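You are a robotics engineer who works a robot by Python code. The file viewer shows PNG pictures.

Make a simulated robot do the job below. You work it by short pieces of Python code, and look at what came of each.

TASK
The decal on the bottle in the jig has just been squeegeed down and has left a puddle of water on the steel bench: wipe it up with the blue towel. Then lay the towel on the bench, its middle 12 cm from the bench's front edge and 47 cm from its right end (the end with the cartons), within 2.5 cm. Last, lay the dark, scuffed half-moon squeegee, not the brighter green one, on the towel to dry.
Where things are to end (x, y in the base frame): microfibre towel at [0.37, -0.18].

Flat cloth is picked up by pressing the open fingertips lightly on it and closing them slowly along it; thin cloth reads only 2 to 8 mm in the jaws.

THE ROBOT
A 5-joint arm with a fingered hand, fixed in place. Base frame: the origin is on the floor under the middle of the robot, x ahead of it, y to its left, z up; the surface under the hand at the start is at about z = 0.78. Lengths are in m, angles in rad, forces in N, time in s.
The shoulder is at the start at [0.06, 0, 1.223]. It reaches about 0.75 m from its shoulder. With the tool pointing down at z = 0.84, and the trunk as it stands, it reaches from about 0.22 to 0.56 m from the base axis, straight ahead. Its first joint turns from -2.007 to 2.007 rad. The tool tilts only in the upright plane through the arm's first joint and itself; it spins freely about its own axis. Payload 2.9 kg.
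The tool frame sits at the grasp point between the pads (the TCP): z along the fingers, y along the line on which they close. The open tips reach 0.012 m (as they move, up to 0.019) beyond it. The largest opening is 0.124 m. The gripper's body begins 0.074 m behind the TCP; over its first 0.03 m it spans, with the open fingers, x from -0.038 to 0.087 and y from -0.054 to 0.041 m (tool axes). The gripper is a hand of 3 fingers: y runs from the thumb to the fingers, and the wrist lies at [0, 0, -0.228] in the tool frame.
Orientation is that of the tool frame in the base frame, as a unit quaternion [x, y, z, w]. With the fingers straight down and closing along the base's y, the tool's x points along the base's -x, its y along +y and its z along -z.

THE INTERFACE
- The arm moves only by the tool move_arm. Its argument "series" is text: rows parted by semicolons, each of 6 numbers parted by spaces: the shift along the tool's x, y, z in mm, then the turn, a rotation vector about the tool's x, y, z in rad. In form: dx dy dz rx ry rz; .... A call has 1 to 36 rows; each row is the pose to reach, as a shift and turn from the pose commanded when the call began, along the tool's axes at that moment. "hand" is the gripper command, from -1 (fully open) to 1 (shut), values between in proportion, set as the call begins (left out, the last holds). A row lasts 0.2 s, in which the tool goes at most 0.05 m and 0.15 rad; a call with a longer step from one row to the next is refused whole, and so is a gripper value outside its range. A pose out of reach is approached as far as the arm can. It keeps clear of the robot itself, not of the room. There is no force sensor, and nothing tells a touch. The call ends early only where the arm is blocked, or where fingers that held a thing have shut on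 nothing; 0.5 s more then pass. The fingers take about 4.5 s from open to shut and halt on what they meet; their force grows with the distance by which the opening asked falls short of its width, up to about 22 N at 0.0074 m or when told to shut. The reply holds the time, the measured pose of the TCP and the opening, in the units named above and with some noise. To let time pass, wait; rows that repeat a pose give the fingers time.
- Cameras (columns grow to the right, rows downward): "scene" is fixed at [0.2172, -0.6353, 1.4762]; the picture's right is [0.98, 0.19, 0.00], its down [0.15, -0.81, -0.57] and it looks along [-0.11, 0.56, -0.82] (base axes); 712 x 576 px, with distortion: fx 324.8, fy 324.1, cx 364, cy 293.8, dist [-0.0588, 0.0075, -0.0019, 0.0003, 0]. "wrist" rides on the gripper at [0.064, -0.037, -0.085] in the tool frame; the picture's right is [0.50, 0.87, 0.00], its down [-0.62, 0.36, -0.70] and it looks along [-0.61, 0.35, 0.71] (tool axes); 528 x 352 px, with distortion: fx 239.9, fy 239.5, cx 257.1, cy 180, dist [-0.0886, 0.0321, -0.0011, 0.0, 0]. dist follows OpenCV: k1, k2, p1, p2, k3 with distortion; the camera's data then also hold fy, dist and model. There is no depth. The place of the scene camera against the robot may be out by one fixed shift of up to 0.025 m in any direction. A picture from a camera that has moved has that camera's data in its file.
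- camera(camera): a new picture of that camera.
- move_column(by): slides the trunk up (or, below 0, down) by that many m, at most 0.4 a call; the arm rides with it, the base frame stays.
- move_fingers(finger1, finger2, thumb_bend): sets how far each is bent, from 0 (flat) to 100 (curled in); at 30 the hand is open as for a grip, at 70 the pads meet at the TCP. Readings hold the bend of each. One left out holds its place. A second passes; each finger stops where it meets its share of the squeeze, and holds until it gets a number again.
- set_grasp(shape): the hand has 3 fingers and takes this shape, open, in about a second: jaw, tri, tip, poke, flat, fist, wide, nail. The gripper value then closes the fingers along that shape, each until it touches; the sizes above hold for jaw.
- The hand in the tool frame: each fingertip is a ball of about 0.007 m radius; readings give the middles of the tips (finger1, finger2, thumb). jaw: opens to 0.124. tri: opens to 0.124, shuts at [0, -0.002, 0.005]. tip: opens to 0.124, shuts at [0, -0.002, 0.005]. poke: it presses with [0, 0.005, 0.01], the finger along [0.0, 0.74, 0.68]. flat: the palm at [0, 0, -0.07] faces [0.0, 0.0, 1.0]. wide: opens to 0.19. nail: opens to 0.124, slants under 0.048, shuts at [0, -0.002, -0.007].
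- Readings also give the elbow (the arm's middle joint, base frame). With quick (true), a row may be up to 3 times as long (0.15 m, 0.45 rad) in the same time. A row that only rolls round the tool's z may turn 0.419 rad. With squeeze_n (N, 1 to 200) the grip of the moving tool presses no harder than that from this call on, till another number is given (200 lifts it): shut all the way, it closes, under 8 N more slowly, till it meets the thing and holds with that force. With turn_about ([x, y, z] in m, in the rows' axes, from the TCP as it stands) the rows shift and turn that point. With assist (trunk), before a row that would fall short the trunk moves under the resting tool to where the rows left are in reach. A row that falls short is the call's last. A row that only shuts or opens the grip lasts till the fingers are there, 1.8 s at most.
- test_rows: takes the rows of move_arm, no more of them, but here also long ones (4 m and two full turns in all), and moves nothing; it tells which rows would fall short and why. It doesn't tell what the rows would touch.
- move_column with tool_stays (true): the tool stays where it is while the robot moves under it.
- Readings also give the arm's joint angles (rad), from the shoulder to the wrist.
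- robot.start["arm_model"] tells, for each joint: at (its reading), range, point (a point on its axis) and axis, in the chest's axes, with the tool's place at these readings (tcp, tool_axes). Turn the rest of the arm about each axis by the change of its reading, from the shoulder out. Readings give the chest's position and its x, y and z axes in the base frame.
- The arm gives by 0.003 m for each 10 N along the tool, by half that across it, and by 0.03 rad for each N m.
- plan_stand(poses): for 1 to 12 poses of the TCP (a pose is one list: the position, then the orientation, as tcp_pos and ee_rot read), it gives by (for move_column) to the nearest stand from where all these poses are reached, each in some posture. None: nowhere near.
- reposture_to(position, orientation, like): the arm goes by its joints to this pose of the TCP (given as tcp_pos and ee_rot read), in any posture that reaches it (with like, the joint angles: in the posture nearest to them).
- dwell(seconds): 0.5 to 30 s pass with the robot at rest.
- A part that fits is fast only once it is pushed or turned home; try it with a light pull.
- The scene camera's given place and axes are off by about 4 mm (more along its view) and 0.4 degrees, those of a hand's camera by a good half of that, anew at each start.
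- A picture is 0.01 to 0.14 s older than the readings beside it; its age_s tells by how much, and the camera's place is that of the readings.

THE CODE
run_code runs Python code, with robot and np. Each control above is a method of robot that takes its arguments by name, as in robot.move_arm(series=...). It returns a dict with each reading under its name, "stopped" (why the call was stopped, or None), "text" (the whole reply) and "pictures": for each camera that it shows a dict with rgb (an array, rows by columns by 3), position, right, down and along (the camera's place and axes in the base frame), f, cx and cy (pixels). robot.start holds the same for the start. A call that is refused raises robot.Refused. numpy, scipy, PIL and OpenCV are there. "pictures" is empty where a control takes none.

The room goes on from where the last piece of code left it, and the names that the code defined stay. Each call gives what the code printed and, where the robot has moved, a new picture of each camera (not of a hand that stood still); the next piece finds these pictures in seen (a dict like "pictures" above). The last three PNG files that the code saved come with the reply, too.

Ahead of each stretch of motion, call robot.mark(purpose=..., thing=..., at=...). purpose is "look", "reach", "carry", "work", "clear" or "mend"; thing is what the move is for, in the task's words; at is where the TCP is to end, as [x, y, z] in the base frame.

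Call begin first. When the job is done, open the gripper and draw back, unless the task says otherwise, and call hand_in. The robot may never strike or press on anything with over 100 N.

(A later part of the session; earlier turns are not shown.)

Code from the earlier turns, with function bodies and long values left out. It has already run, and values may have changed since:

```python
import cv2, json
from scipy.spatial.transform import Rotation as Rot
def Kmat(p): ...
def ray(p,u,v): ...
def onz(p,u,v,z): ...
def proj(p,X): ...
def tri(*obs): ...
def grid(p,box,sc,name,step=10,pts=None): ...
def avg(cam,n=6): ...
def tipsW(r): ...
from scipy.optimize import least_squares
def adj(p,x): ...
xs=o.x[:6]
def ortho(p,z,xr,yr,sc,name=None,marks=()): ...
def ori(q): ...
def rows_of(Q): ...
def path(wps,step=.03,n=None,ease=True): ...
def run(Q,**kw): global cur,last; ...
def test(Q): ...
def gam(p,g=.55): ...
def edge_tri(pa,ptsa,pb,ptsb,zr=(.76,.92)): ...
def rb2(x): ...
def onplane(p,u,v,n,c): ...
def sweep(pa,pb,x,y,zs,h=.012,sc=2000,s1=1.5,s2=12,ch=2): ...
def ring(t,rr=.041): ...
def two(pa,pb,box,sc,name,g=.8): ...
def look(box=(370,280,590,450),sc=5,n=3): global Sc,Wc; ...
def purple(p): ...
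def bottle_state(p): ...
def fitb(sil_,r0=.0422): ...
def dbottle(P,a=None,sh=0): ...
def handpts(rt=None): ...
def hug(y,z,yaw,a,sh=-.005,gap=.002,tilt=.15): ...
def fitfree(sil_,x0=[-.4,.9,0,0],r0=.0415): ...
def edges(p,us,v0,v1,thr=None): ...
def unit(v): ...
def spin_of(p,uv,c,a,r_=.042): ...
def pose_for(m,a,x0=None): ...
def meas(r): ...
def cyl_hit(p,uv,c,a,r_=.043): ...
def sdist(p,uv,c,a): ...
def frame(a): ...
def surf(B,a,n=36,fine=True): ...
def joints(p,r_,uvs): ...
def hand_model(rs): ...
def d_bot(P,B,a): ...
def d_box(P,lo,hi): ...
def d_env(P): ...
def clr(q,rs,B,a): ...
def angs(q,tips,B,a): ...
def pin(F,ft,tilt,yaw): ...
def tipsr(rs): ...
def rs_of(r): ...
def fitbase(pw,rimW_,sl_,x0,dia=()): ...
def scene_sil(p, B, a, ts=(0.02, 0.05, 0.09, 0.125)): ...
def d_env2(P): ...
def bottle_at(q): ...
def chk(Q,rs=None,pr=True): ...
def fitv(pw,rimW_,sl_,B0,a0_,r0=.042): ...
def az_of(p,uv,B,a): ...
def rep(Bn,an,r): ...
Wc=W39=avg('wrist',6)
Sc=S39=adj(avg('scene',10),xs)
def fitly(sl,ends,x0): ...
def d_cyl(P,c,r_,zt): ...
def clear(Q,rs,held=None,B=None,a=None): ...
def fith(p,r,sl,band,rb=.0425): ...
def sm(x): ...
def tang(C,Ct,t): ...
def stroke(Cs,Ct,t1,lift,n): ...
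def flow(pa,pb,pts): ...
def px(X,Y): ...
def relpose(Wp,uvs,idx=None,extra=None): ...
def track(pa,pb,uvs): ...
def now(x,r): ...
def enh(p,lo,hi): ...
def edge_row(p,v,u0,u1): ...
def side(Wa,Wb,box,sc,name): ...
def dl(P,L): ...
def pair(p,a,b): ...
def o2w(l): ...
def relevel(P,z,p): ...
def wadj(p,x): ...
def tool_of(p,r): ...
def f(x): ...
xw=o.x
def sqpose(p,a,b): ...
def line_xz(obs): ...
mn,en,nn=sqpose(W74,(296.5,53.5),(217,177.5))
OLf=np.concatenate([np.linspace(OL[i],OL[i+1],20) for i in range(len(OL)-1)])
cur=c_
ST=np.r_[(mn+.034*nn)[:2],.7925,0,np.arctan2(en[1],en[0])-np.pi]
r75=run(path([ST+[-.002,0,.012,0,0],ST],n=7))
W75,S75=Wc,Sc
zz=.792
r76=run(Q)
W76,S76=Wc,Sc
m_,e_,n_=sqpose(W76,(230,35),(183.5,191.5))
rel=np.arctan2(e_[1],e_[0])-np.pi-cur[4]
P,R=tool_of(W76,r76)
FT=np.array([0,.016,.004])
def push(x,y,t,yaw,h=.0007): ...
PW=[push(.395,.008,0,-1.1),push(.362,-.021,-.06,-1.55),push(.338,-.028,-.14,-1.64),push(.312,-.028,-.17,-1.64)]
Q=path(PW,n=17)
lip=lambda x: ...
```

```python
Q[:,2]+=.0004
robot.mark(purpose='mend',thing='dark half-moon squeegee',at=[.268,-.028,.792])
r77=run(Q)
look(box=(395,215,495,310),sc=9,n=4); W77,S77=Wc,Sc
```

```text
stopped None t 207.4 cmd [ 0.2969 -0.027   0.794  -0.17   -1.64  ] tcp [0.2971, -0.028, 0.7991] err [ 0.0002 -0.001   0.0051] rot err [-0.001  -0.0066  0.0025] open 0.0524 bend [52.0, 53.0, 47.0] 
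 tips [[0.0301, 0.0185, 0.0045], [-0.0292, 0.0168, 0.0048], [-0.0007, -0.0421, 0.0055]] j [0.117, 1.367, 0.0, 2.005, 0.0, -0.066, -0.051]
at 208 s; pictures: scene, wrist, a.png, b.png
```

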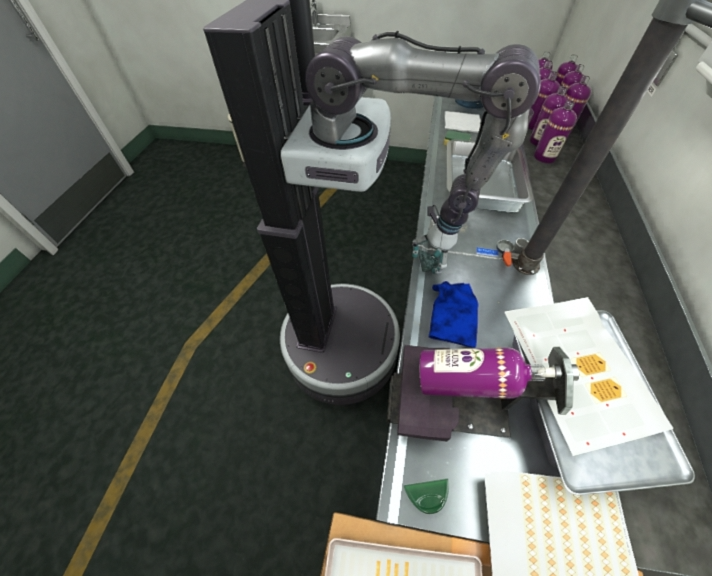

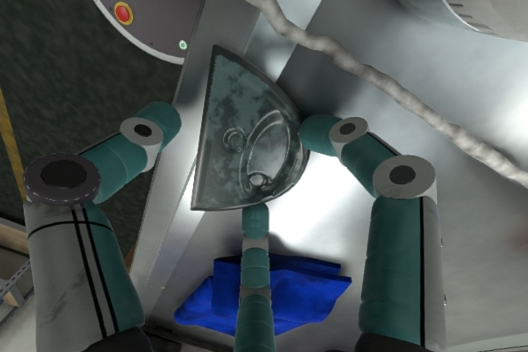

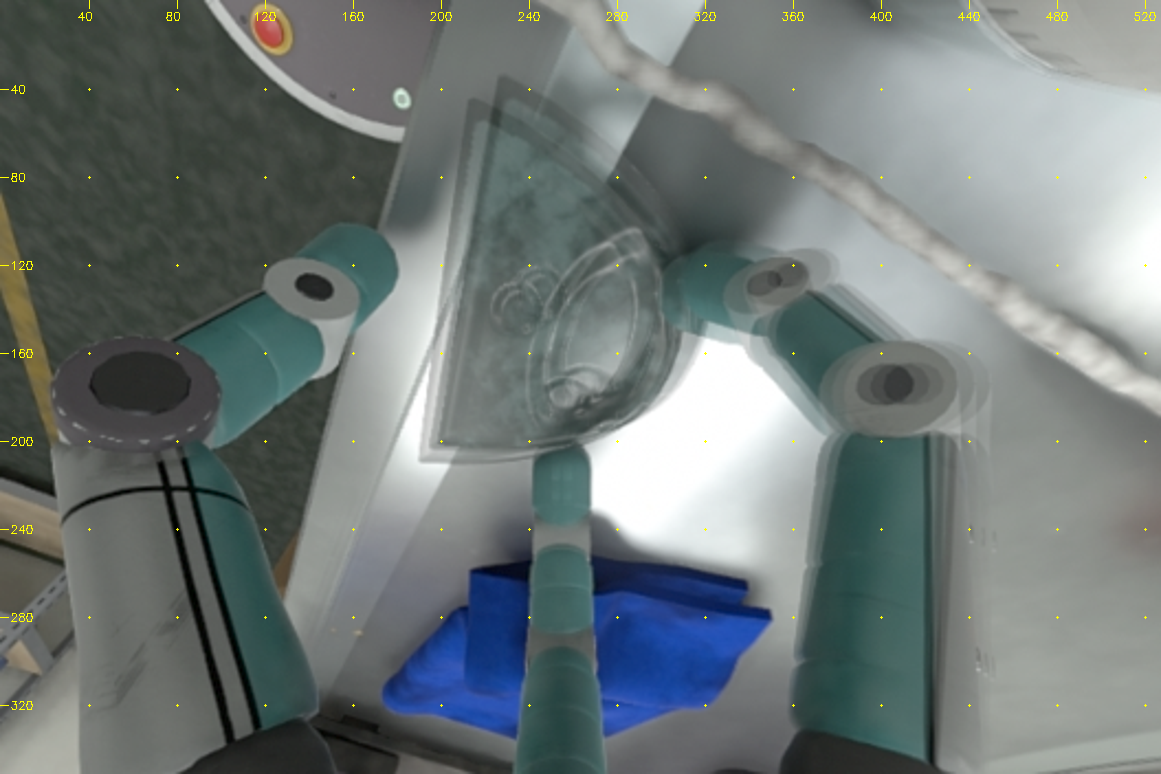

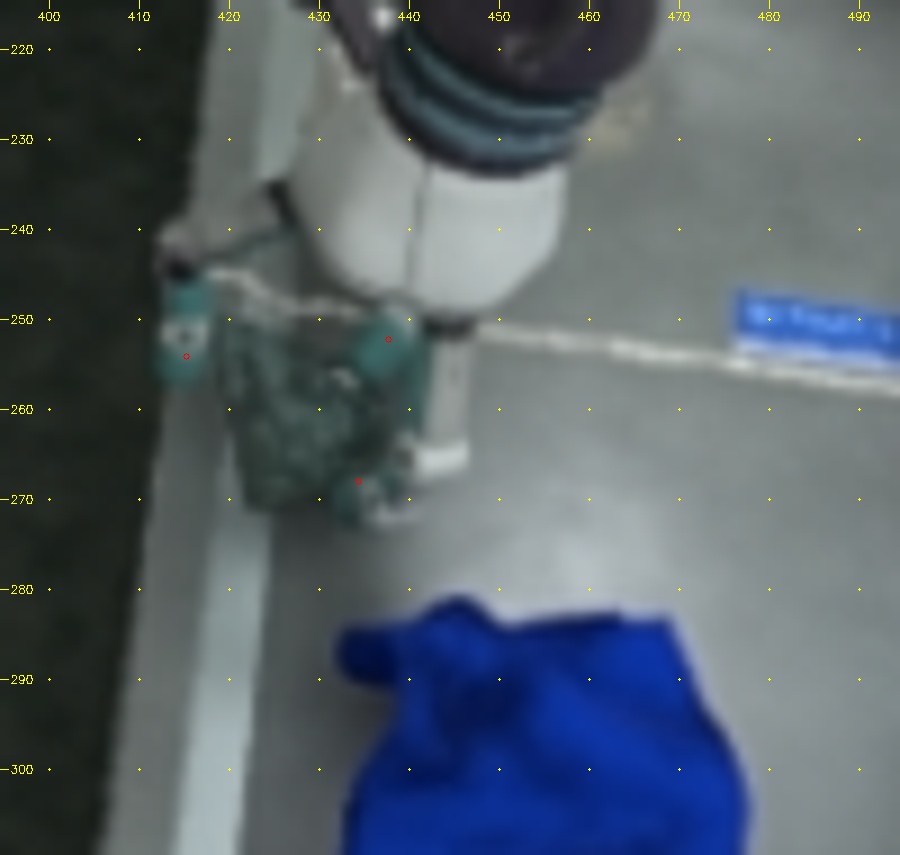

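```python
print(r77['text'])
rt=robot.test_rows(series='0 0 0 0 0 0'); print(rt['text'])
look(box=(395,215,495,310),sc=9,n=5); W78,S78=Wc,Sc
P,R=tool_of(W78,r77); print(P)
grid(gam(W78,.8),(120,0,420,260),3.8,'a.png',step=20)
for z in(.7805,.785,.789): print(z,onz(wadj(W78,xw),213,44,z),onz(wadj(W78,xw),191,209,z))
```

```text
clock: 207.4
tcp_pos: [0.2971, -0.028, 0.7991]
ee_rot: [0.728, 0.681, -0.053, -0.062]
opening: 0.0524
shape: fingers
bend: [52.0, 53.0, 47.0]
fingertips: [[0.0301, 0.0185, 0.0045], [-0.0292, 0.0168, 0.0048], [-0.0007, -0.0421, 0.0055]]
joint angles: [0.117, 1.367, 0.0, 2.005, 0.0, -0.066, -0.051]
elbow: [0.3519, -0.0379, 1.2498]
joints allow a turn about the tool's z of: [2.967, -2.967]
trunk travel left (down, up): [-0.764, 0.226]
chest position: [0.002, 0.002, 1.2242]
chest axes: [[1.0, 0.0001, -0.0008], [-0.0001, 1.0, -0.0011], [0.0008, 0.0011, 1.0]]
every row is in reach
fingertips at the last pose, as now bent (base frame): [[0.311, -0.002, 0.787], [0.311, -0.059, 0.787], [0.254, -0.023, 0.797]]
[ 0.2969 -0.0287  0.7963]
0.7805 [0.2589 0.0048 0.7805] [ 0.2784 -0.092   0.7805]
0.785 [0.2598 0.0061 0.785 ] [ 0.2785 -0.0864  0.785 ]
0.789 [0.2606 0.0073 0.789 ] [ 0.2786 -0.0813  0.789 ]
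at 208 s; pictures: scene, wrist, b.png, a.png
```

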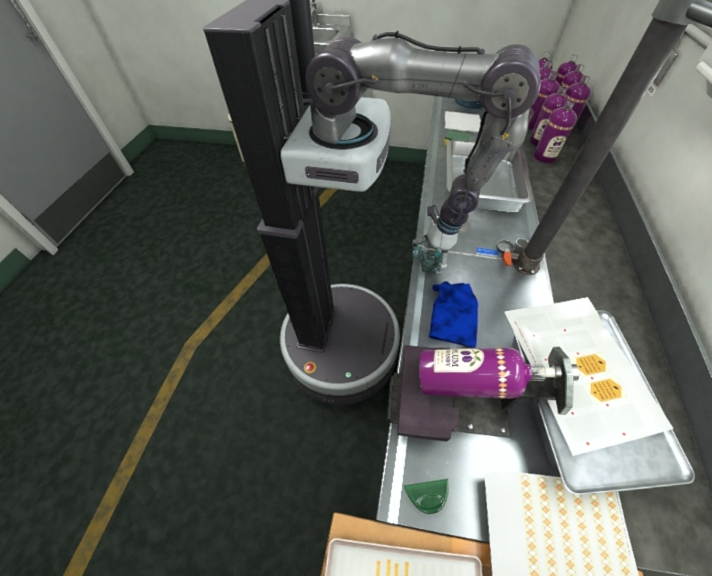

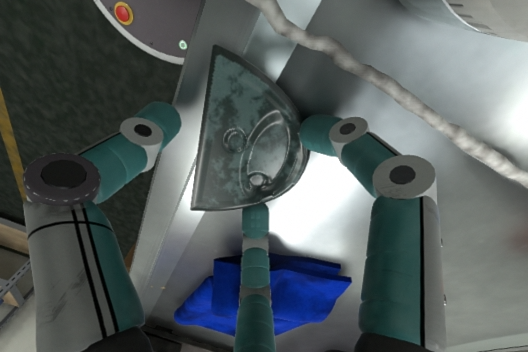

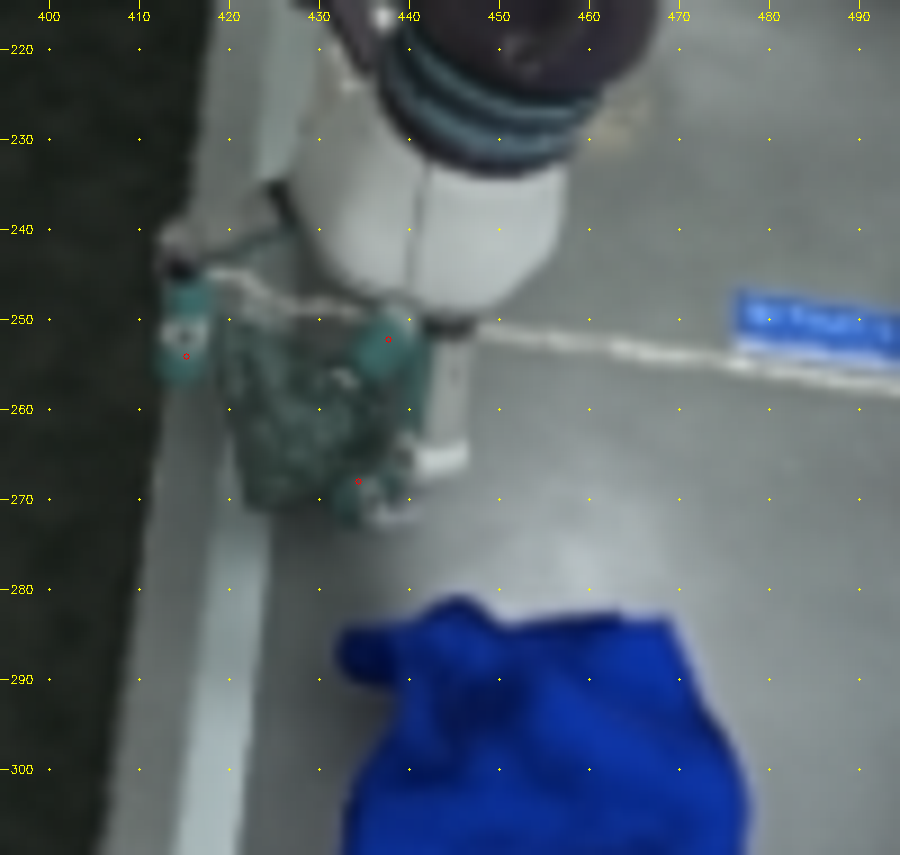

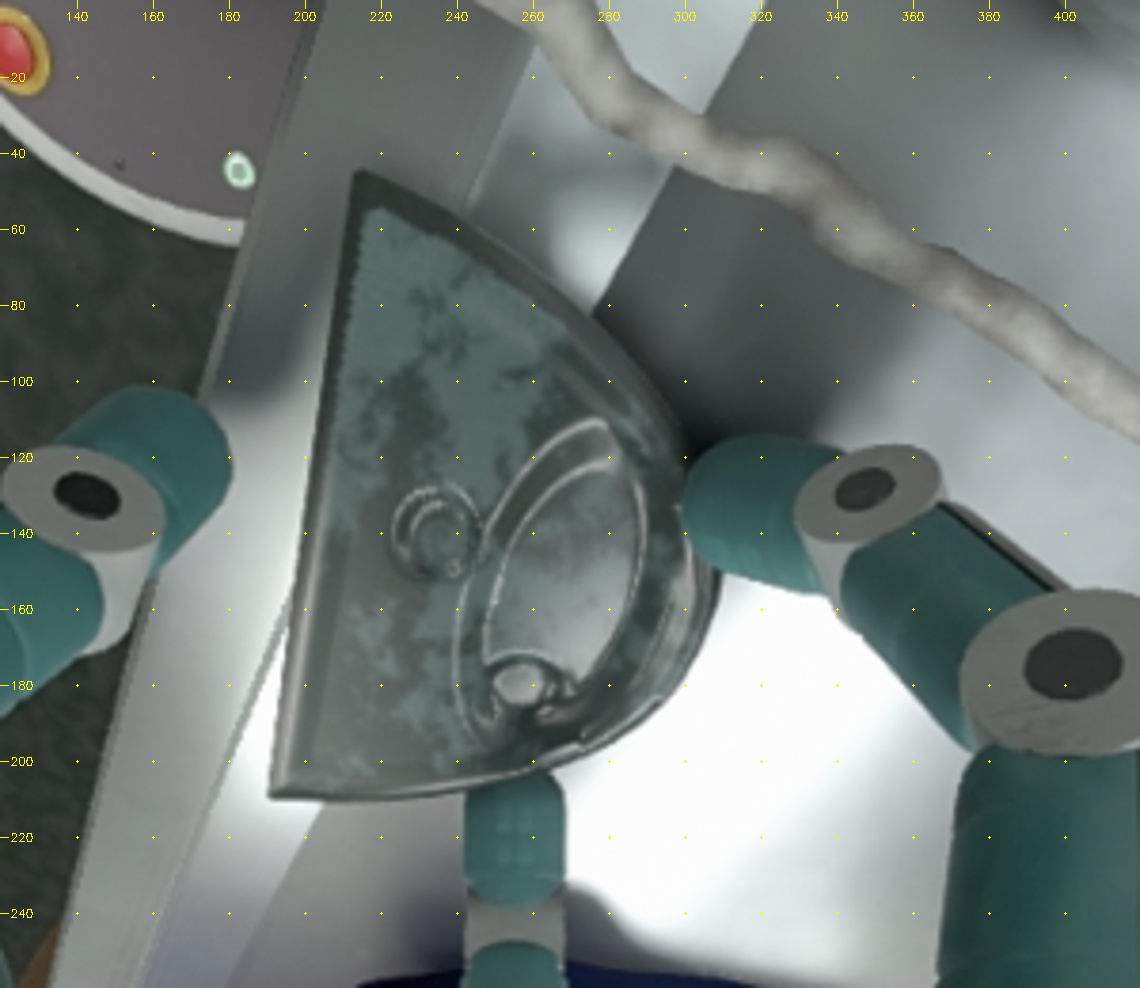

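```python
grid(gam(adj(avg('scene',12),xs),.9),(405,238,450,280),22,'b.png',step=5)
# model points from the flat-lying view W75
Wf=wadj(W75,xw); m5,e5,n5=sqpose(W75,(233,25.5),(165,179.5))
def loc(uv,h): X=onz(Wf,*uv,.7793+h); return np.array([(X-m5)@e5,(X-m5)@n5,h])
MP=np.array([loc((233,25.5),.0012),loc((165,179.5),.0012),loc((226.5,125.5),.0035),loc((239,168),.0055),loc((276,112),.0052)]); print(MP)
OLm=np.r_[OLf[::4],OLf[::4]*[-1,1]]
def sq3(x):
    M=Rot.from_rotvec(x[3:]).as_matrix()@np.stack([[0,1,0],[1,0,0],[0,0,1]],1); return lambda L:np.array(L)@M.T+x[:3]
hh=lambda s:np.clip(.0015+.085*s,0,.005)
OL3=np.r_[np.c_[OLm,np.full(len(OLm),.0003)],np.c_[OLm,hh(OLm[:,1])]]
def fitsq(p,uvs,outl,x0,sc=()):
    p=wadj(p,xw)
    def f(x):
        g=sq3(x); out=((proj(p,g(MP))-uvs)/np.array([.7,.7,1.5,1.5,2])[:,None]).ravel()
        hull=cv2.convexHull(proj(p,g(OL3)).astype(np.float32))
        out=np.r_[out,[cv2.pointPolygonTest(hull,(float(u),float(v)),True)/1.2 for u,v in outl]]
        for S_,i,uv in sc: out=np.r_[out,(proj(S_,g(MP[i:i+1]))[0]-uv)/1.]
        return out
    o=least_squares(f,x0,x_scale=[.01]*3+[.1]*3,diff_step=None,jac=lambda x:np.stack([(f(x+d)-f(x-d))/(2*d.max()) for d in np.diag([1e-4]*3+[2e-3]*3)],1)); print(o.x,o.fun.round(1)); return o.x
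x78=fitsq(W78,np.array([(213.5,44),(190.5,209.5),(234.5,139.5),(256,179.5),(277,111)]),[(240,53),(270,77),(295,108),(306,170),(290,189),(260,203),(225,209.5)],[.27,-.035,.79,0,.2,.2])
g=sq3(x78); print('corners',g(MP[:2]),'apex',g([[0,.0525,0]]),'sides',g([[.027,.038,0],[-.027,.038,0]]))
grid(gam(wadj(W78,xw),.8),(120,0,420,260),3.8,'a.png',step=20,pts=g(OL3[::5]))
```

```text
mid [0.4272 0.1323 0.7805] L 0.08335257146153802 dir 74.34943422335718
[[ 0.0417 -0.      0.0012]
 [-0.0417 -0.      0.0012]
 [ 0.0068  0.0144  0.0035]
 [-0.0106  0.0294  0.0055]
 [ 0.0235  0.0286  0.0052]]
[ 0.2692 -0.0338  0.7902 -0.1116  0.2092  0.2032] [ 0.1  0.5 -0.6 -0.4 -0.9 -0.4  0.2 -1.2 -0.8  0.4 -1.4  0.7  2.3 -0.1
 -0.2  0.8  0.8]
corners [[ 0.2606  0.0069  0.7877]
 [ 0.2782 -0.0742  0.7951]] apex [[ 0.3195 -0.0239  0.7788]] sides [[ 0.2999 -0.0004  0.7796]
 [ 0.3113 -0.053   0.7844]]
at 208 s; pictures: b.png, a.png
```

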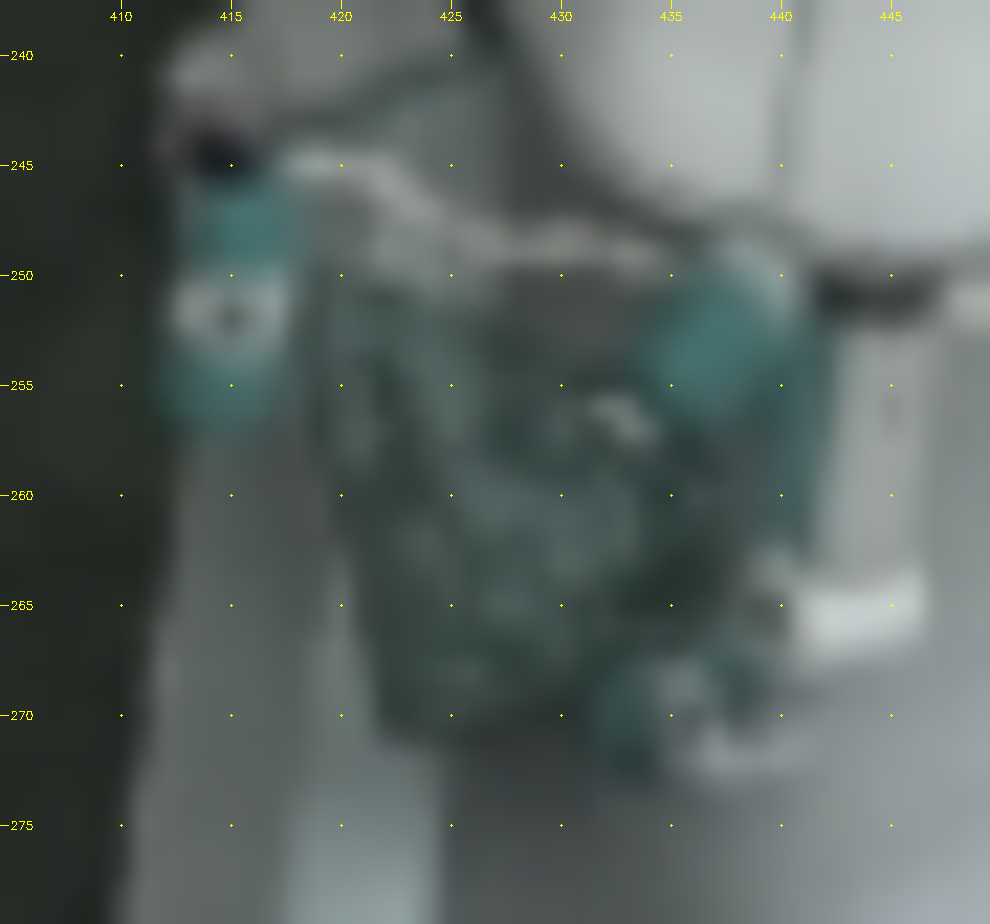

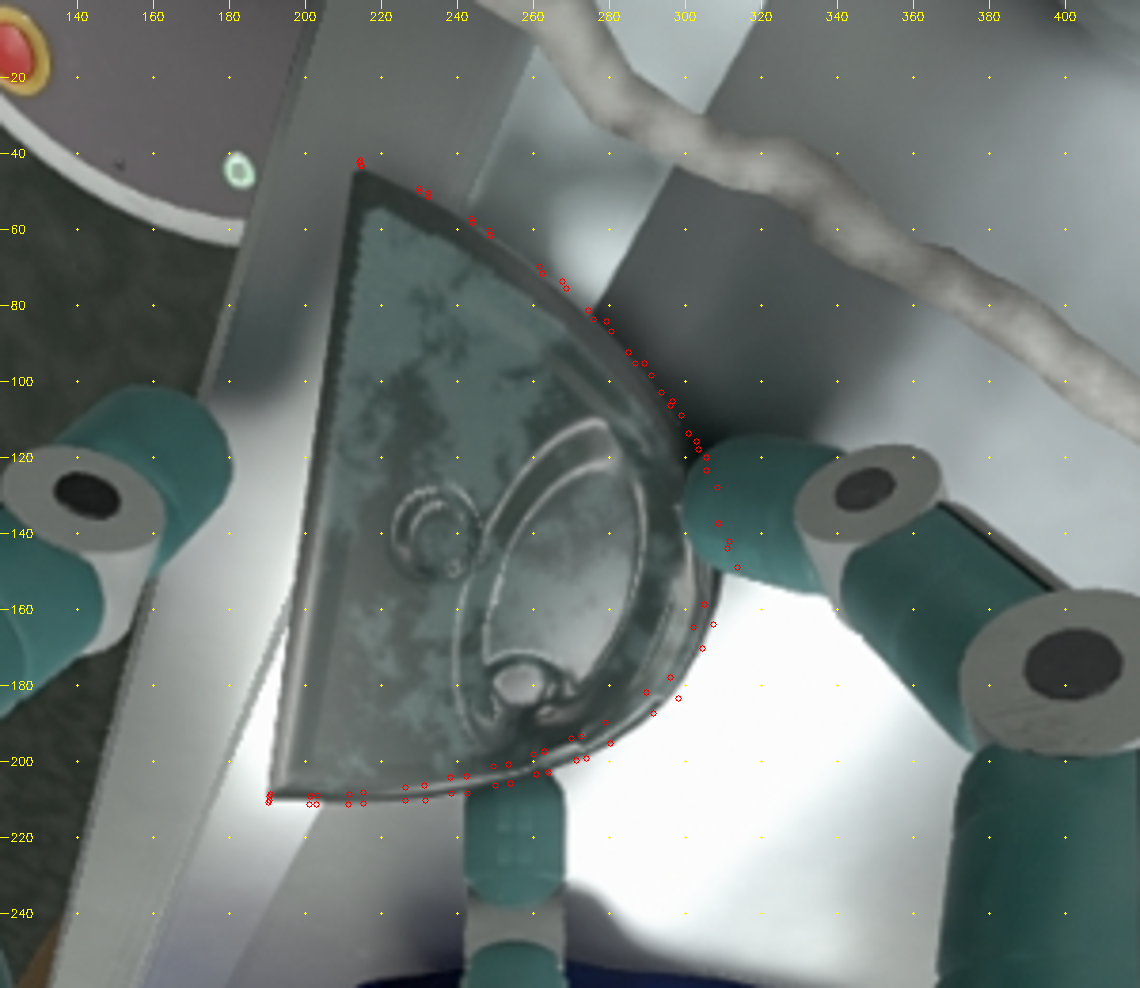

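```python
robot.mark(purpose='mend',thing='dark half-moon squeegee',at=[.273,-.029,.792])
r79=run(path([push(.319,-.027,-.18,-1.60,.0003)],n=3))
look(box=(395,215,495,310),sc=9,n=3); W79,S79=Wc,Sc
P,R=tool_of(W79,r79); print(P)
grid(gam(W79,.8),(120,0,420,260),3.8,'a.png',step=20)
```

```text
stopped None t 208.9 cmd [ 0.304  -0.0266  0.7934 -0.18   -1.6   ] tcp [0.304, -0.0253, 0.7962] err [0.     0.0013 0.0028] rot err [-0.0018 -0.0022 -0.0005] open 0.0509 bend [53.0, 53.0, 47.0] 
 tips [[0.0282, 0.0175, 0.0057], [-0.0292, 0.0168, 0.0042], [-0.0007, -0.0421, 0.0055]] j [0.108, 1.374, 0.0, 1.957, 0.0, -0.01, -0.077]
[ 0.3022 -0.0244  0.7956]
at 209 s; pictures: scene, wrist, b.png, a.png
```

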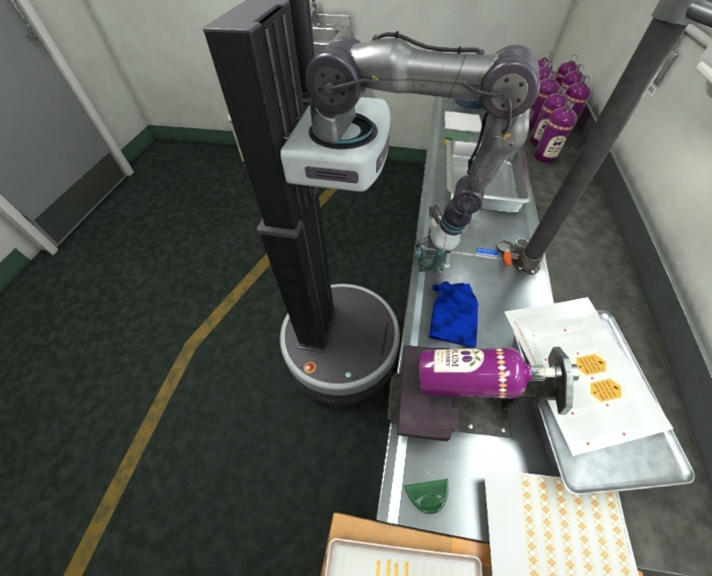

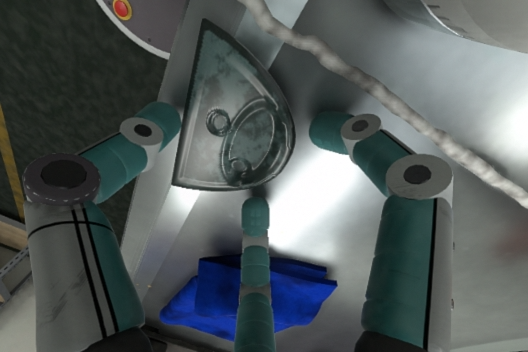

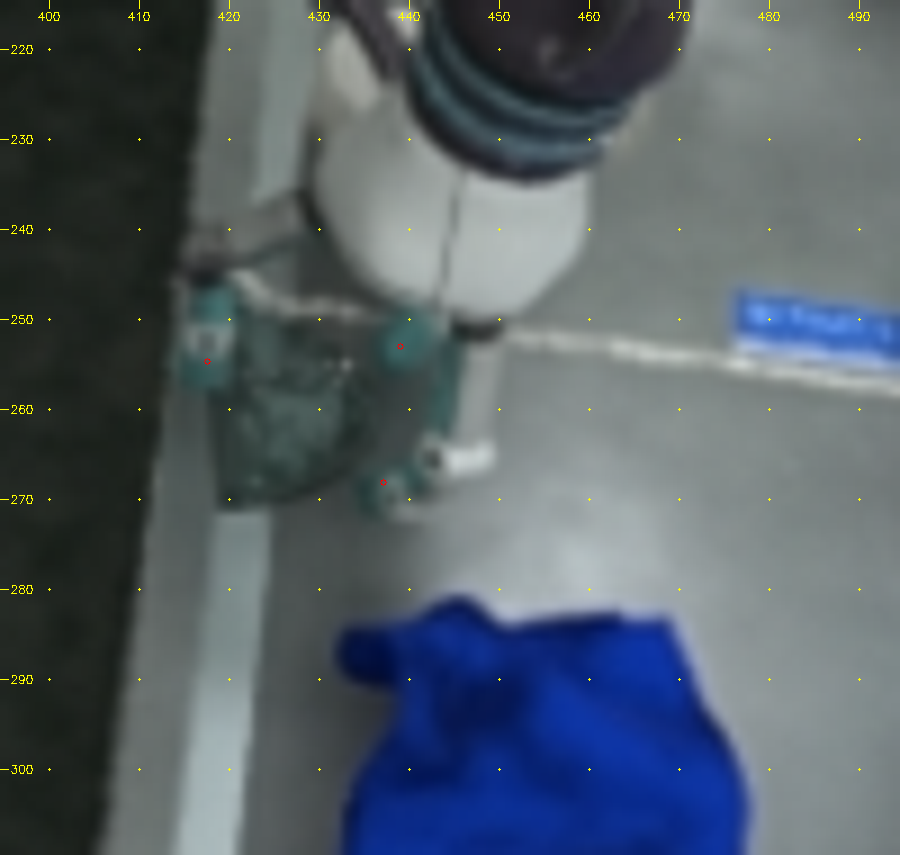

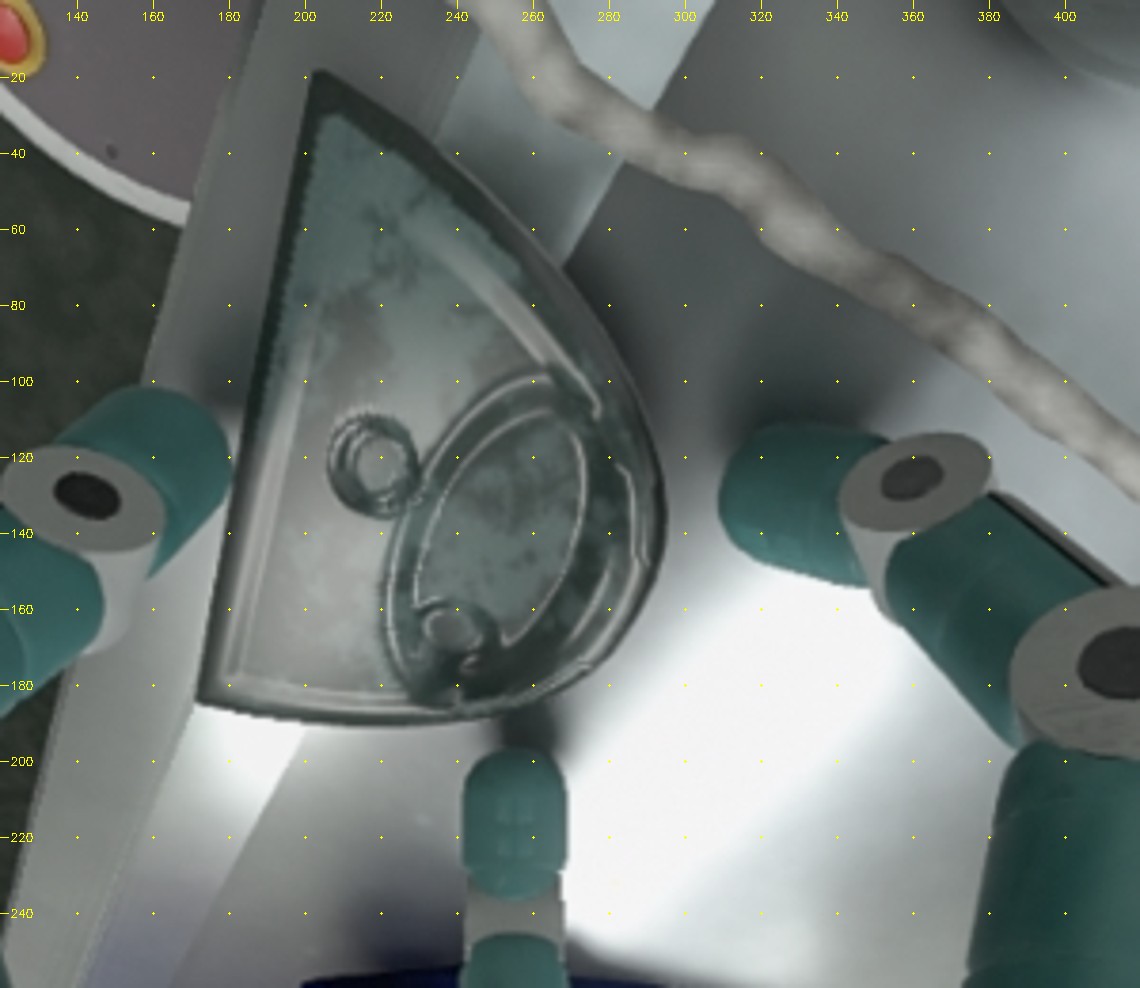

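```python
x79=fitsq(W79,np.array([(202.5,17.5),(171,185),(217,122),(238.5,164.5),(263,97)]),[(235,39),(265,67),(285,102),(293,145),(280,171),(255,186),(215,190.5)],[.265,-.035,.786,0,.13,.1])
g=sq3(x79); print('corners',g(MP[:2]),'apex',g([[0,.0525,0]]),'sides',g([[.027,.038,0],[-.027,.038,0]]))
dz=-.0019
PW=[push(.3135,-.029,-.2,-1.58,dz+.0002),push(.304,-.031,-.2,-1.58,dz+.0002),push(.291,-.032,-.09,-1.575,dz+.0002)]
Q=path(PW,n=9)
for q in Q:
    t=ori(q).apply(r79['fingertips'])+q[:3]+[0,0,.002]; print(q,(t[:,2]-.007-lip(t[:,0])).round(4),t[2,0].round(3))
test(Q)
```

```text
[ 0.2633 -0.0264  0.7857 -0.031   0.1425  0.1427] [-0.4  1.8 -1.  -0.1 -0.7 -1.7 -1.2 -1.6 -1.4 -0.1  0.7  0.3  2.3  1.7
  0.5 -0.5  0.6]
corners [[ 0.2575  0.0148  0.786 ]
 [ 0.2695 -0.0676  0.7877]] apex [[ 0.3147 -0.0191  0.7782]] sides [[ 0.2967  0.0056  0.7797]
 [ 0.3044 -0.0479  0.7808]]
[ 0.3021 -0.0277  0.7924 -0.1918 -1.5882] [-0.0003  0.0002  0.0045] 0.26
[ 0.2986 -0.029   0.7917 -0.2    -1.58  ] [-0.001  -0.0007  0.0041] 0.256
[ 0.2915 -0.0306  0.7917 -0.2    -1.58  ] [-0.001  -0.0008  0.0062] 0.249
[ 0.2863 -0.0313  0.7916 -0.1978 -1.5799] [-0.0009 -0.0008  0.0131] 0.244
[ 0.2821 -0.0316  0.7914 -0.1849 -1.5793] [-0.001  -0.0008  0.0137] 0.24
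[ 0.2787 -0.0318  0.7911 -0.1628 -1.5783] [-0.001  -0.0007  0.0124] 0.236
[ 0.2766 -0.0319  0.7907 -0.1362 -1.5771] [-0.0011 -0.0006  0.0109] 0.234
[ 0.2756 -0.032   0.7903 -0.1104 -1.5759] [-0.0011 -0.0005  0.0094] 0.233
[ 0.2754 -0.032   0.79   -0.09   -1.575 ] [-0.0012 -0.0004  0.0083] 0.233
every row is in reach
fingertips at the last pose, as now bent (base frame): [[0.292, -0.002, 0.785], [0.291, -0.06, 0.785], [0.233, -0.031, 0.79]]
at 209 s; pictures: scene, wrist
```

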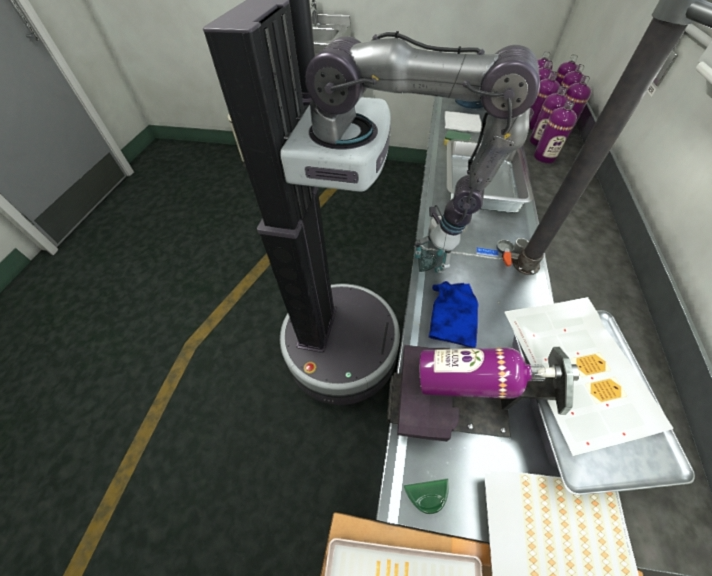

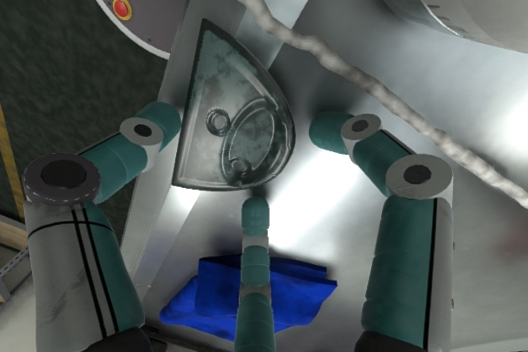

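```python
h=-.0009
PW=[push(.3135,-.026,-.2,-1.57,h),push(.304,-.026,-.2,-1.57,h),push(.291,-.026,-.09,-1.57,h)]
Q=path(PW,n=9)
robot.mark(purpose='mend',thing='dark half-moon squeegee',at=list(Q[-1,:3]))
r80=run(Q)
look(box=(395,215,495,310),sc=9,n=4); W80,S80=Wc,Sc
P,R=tool_of(W80,r80); print(P,R.apply(r80['fingertips'])+P)
grid(gam(W80,.8),(120,0,420,260),3.8,'a.png',step=20)
```

```text
stopped None t 211.2 cmd [ 0.2754 -0.0261  0.7908 -0.09   -1.57  ] tcp [0.2763, -0.0246, 0.795] err [0.0009 0.0015 0.0042] rot err [-0.0009 -0.0087  0.0063] open 0.0514 bend [52.0, 54.0, 47.0] 
 tips [[0.0304, 0.0169, 0.0063], [-0.0279, 0.0162, 0.0051], [-0.0007, -0.0421, 0.0055]] j [0.117, 1.391, 0.0, 2.154, 0.0, -0.325, -0.126]
[ 0.2766 -0.024   0.7933] [[ 0.2927  0.0066  0.786 ]
 [ 0.2925 -0.0518  0.7866]
 [ 0.2342 -0.025   0.7912]]
at 212 s; pictures: scene, wrist, b.png, a.png
```

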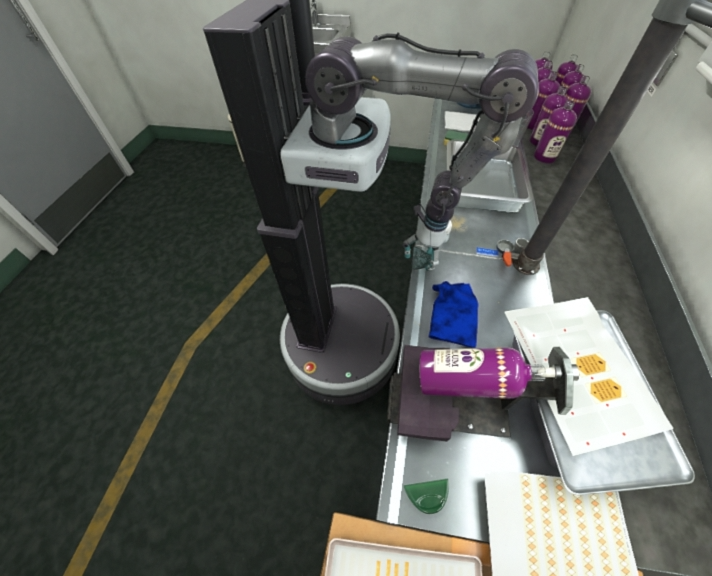

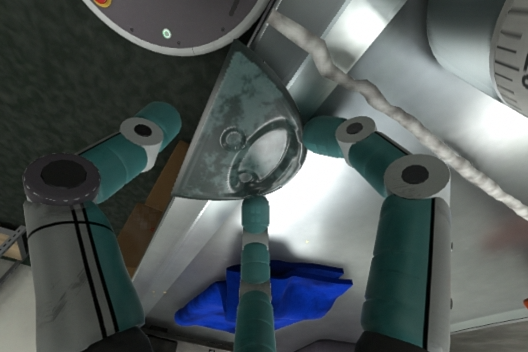

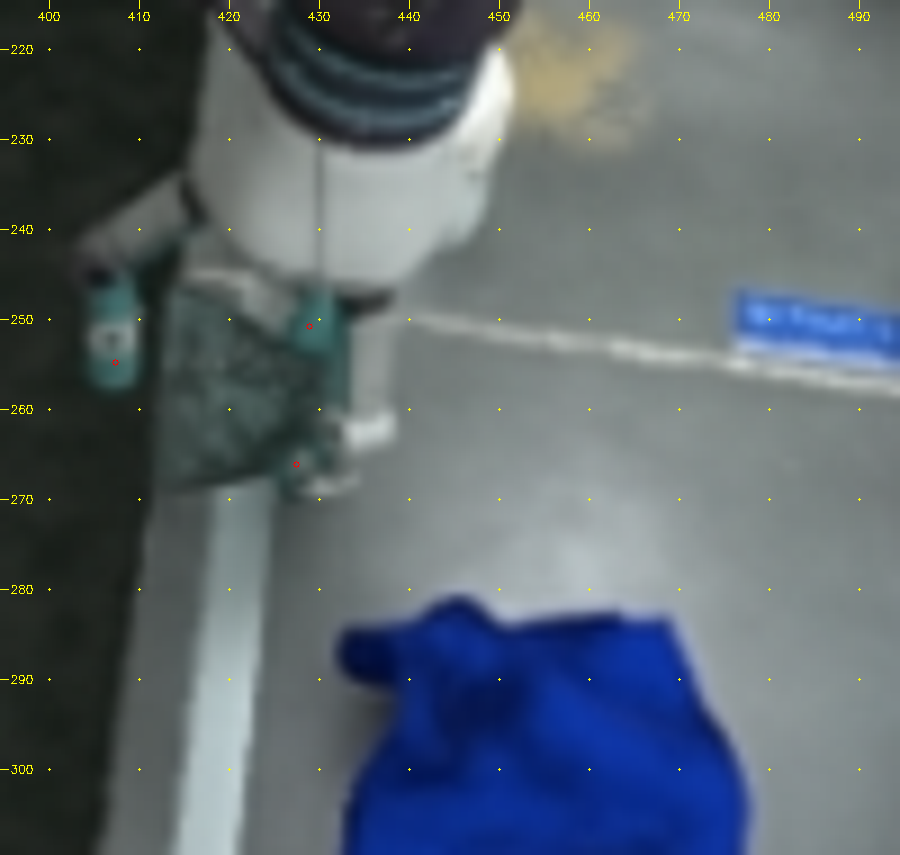

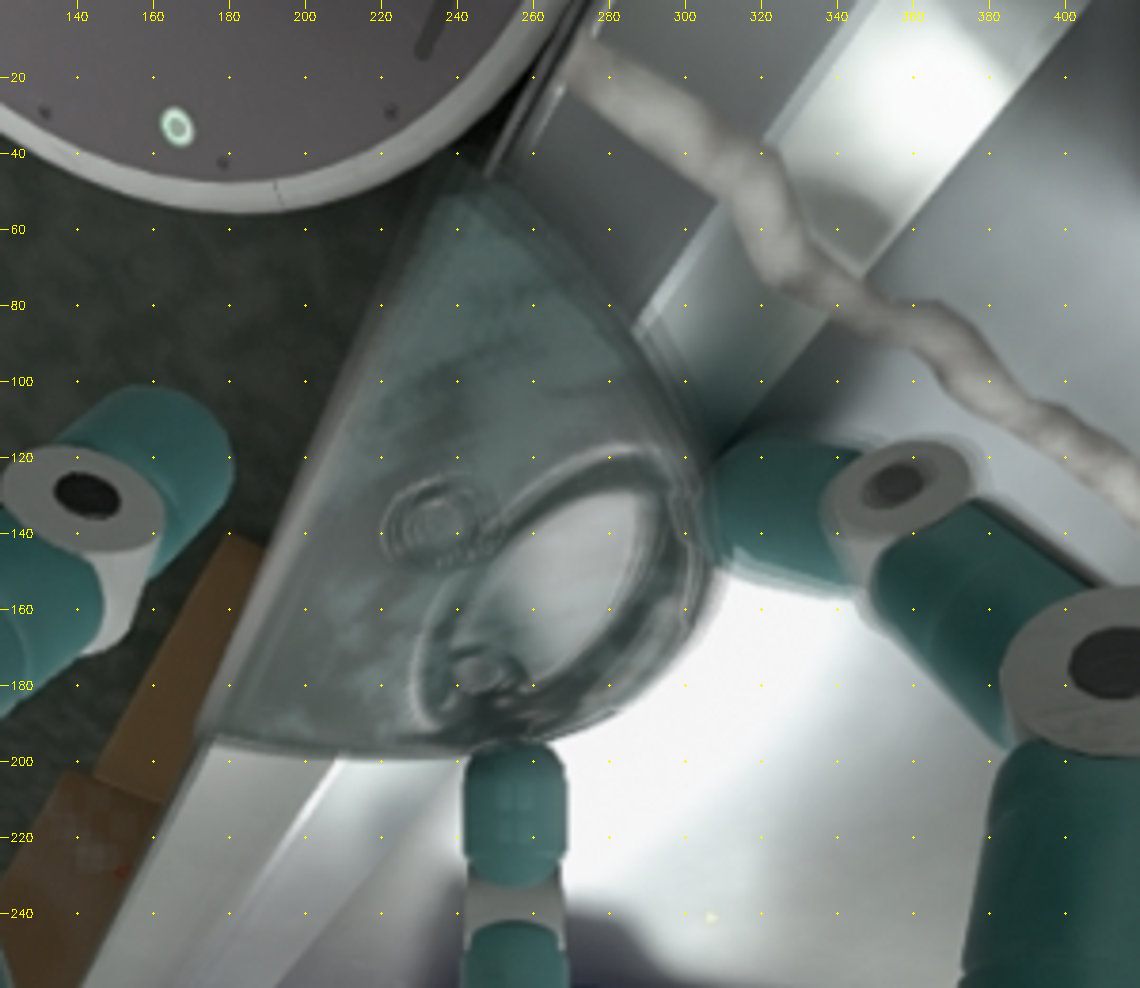

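```python
W80=avg('wrist',6); P,R=tool_of(W80,r80); print(P,R.apply(r80['fingertips'])+P)
grid(enh(W80,10,170),(120,0,420,260),3.8,'a.png',step=20)
```

```text
[ 0.2766 -0.0231  0.7943] [[ 0.2927  0.0075  0.7869]
 [ 0.2925 -0.0508  0.7876]
 [ 0.2342 -0.0241  0.7922]]
at 212 s; pictures: a.png
```

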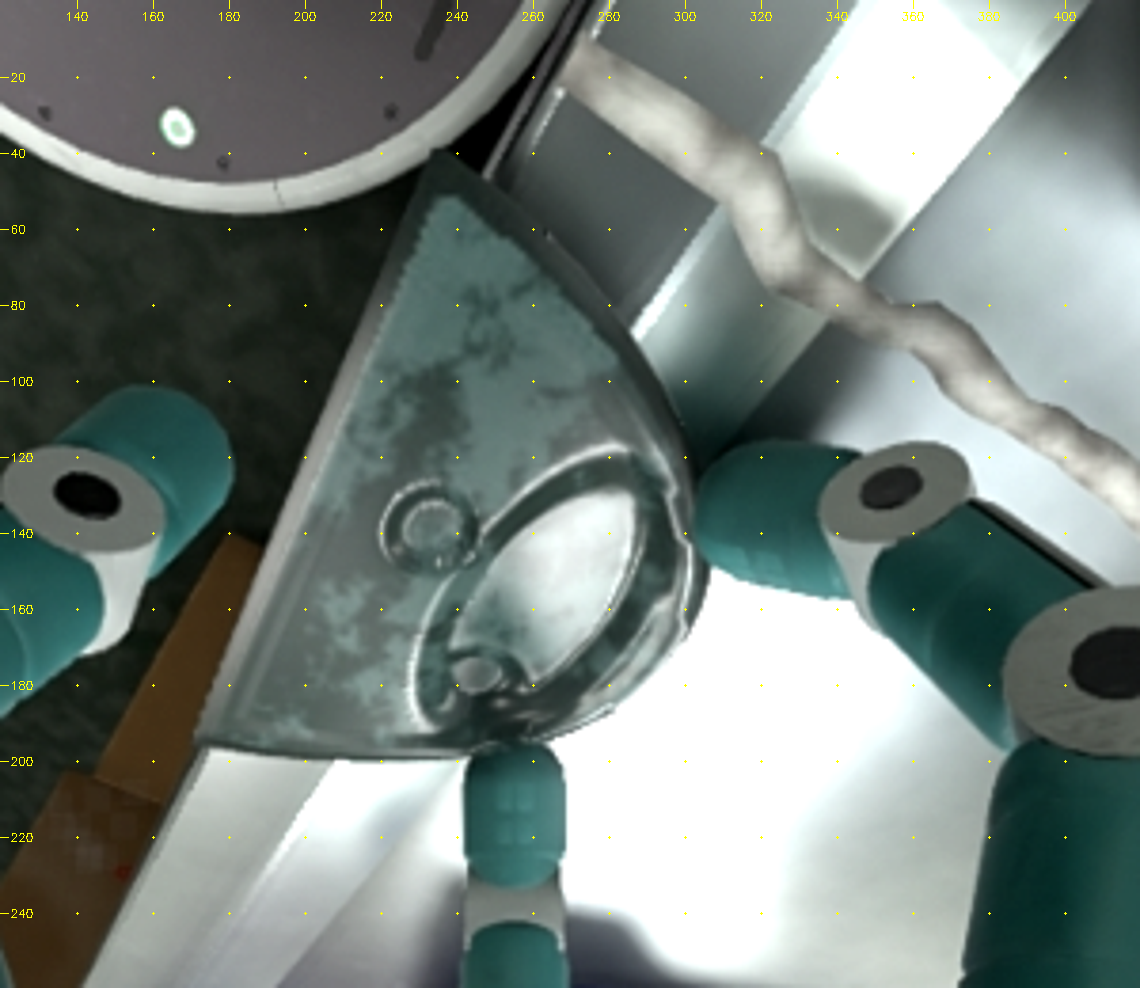

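```python
x80=fitsq(W80,np.array([(235,38.5),(171,196),(232.5,138),(245,177),(284,117.5)]),[(262,60),(285,87),(300,115),(304,160),(285,184),(235,199),(205,199)],[.248,-.025,.79,0,.2,0])
g=sq3(x80); print('corners',g(MP[:2]),'apex',g([[0,.0525,0]]),'sides',g([[.027,.038,0],[-.027,.038,0]]))
T=R.apply(r80['fingertips'])+P
V=np.array([onz(wadj(W80,xw),*uv,z) for uv,z in zip([(320,133.5),(255,208),(163,122)],T[:,2])]); print(V)
M=Rot.from_rotvec(x80[3:]).as_matrix()@np.stack([[0,1,0],[1,0,0],[0,0,1]],1); print('tips in squeegee frame',(V-x80[:3])@M)
print(robot.test_rows(series='0 0 0 0 0 0')['text'])
print('lip edge',onz(wadj(W80,xw),246,45,.784),onz(wadj(W80,xw),160,218,.784))
```

```text
[ 0.2469 -0.0254  0.7886 -0.0377  0.2148  0.0479] [-0.5  1.  -0.4 -0.6 -0.3 -1.   0.8 -1.  -1.6  0.5  0.9  0.9  0.9  0.1
 -0.4  0.7  1.3]
corners [[ 0.245   0.0163  0.7884]
 [ 0.2493 -0.0669  0.7911]] apex [[ 0.2981 -0.0231  0.7774]] sides [[ 0.2826  0.0032  0.7796]
 [ 0.2854 -0.0507  0.7813]]
[[ 0.2925  0.0029  0.7869]
 [ 0.2932 -0.053   0.7876]
 [ 0.2336 -0.0248  0.7922]]
tips in squeegee frame [[ 0.0259  0.0461  0.0092]
 [-0.03    0.0442  0.0076]
 [ 0.0011 -0.0137  0.0007]]
every row is in reach
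fingertips at the last pose, as now bent (base frame): [[0.29, 0.001, 0.787], [0.291, -0.053, 0.785], [0.233, -0.025, 0.79]]
lip edge [0.2492 0.0156 0.784 ] [ 0.2495 -0.1005  0.784 ]
at 212 s; pictures: scene, wrist
```

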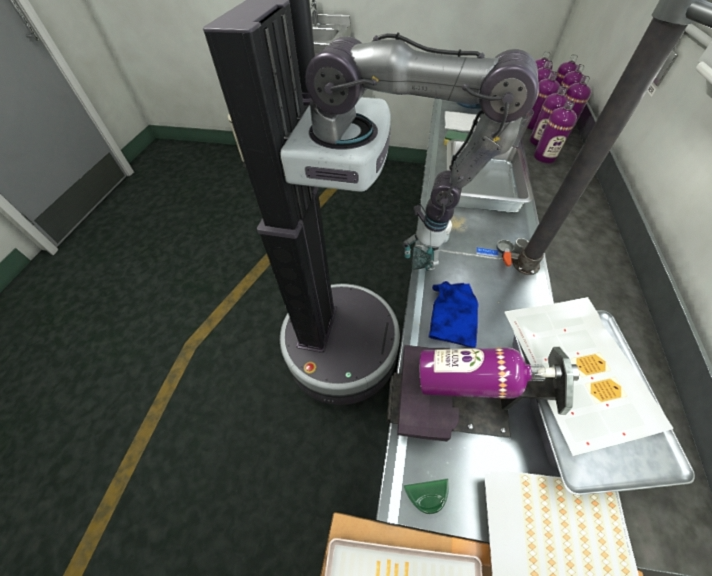

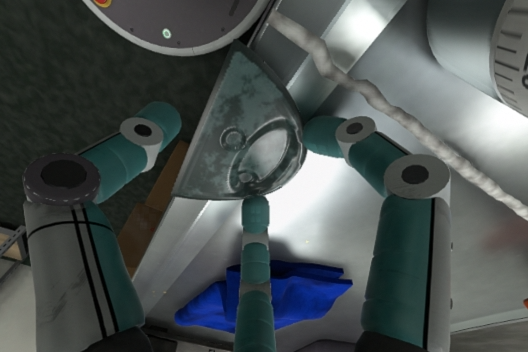

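```python
PW=[push(.2870,-.026,-.09,-1.56,-.0009),push(.2830,-.026,-.09,-1.55,-.0004)]
Q=np.r_[path(PW,n=4),[push(.2830,-.026,-.09,-1.55,-.0004),push(.2850,-.026,-.07,-1.55,-.0008),push(.2865,-.026,-.04,-1.55,-.0012)]]
robot.mark(purpose='mend',thing='dark half-moon squeegee',at=list(Q[-1,:3]))
r81=run(Q)
import time; time.sleep(.6)
W81=avg('wrist',5); S81=adj(avg('scene',6),xs); P,R=tool_of(W81,r81); print(P,R.apply(r81['fingertips'])+P)
grid(enh(W81,10,170),(120,0,420,260),3.8,'a.png',step=20)
grid(S81,(395,225,465,290),12,'b.png')
```

```text
stopped None t 213.6 cmd [ 0.2707 -0.0264  0.7897 -0.04   -1.55  ] tcp [0.2698, -0.0238, 0.794] err [-0.0009  0.0026  0.0043] rot err [-0.0025 -0.0057  0.0033] open 0.0506 bend [53.0, 53.0, 47.0] 
 tips [[0.0276, 0.016, 0.0051], [-0.0294, 0.0174, 0.0061], [-0.0007, -0.0421, 0.0055]] j [0.119, 1.408, 0.0, 2.215, 0.0, -0.449, -0.143]
[ 0.2703 -0.0248  0.7927] [[ 0.2855  0.0032  0.7871]
 [ 0.2882 -0.0537  0.7859]
 [ 0.2281 -0.0265  0.7886]]
at 214 s; pictures: scene, wrist, a.png, b.png
```

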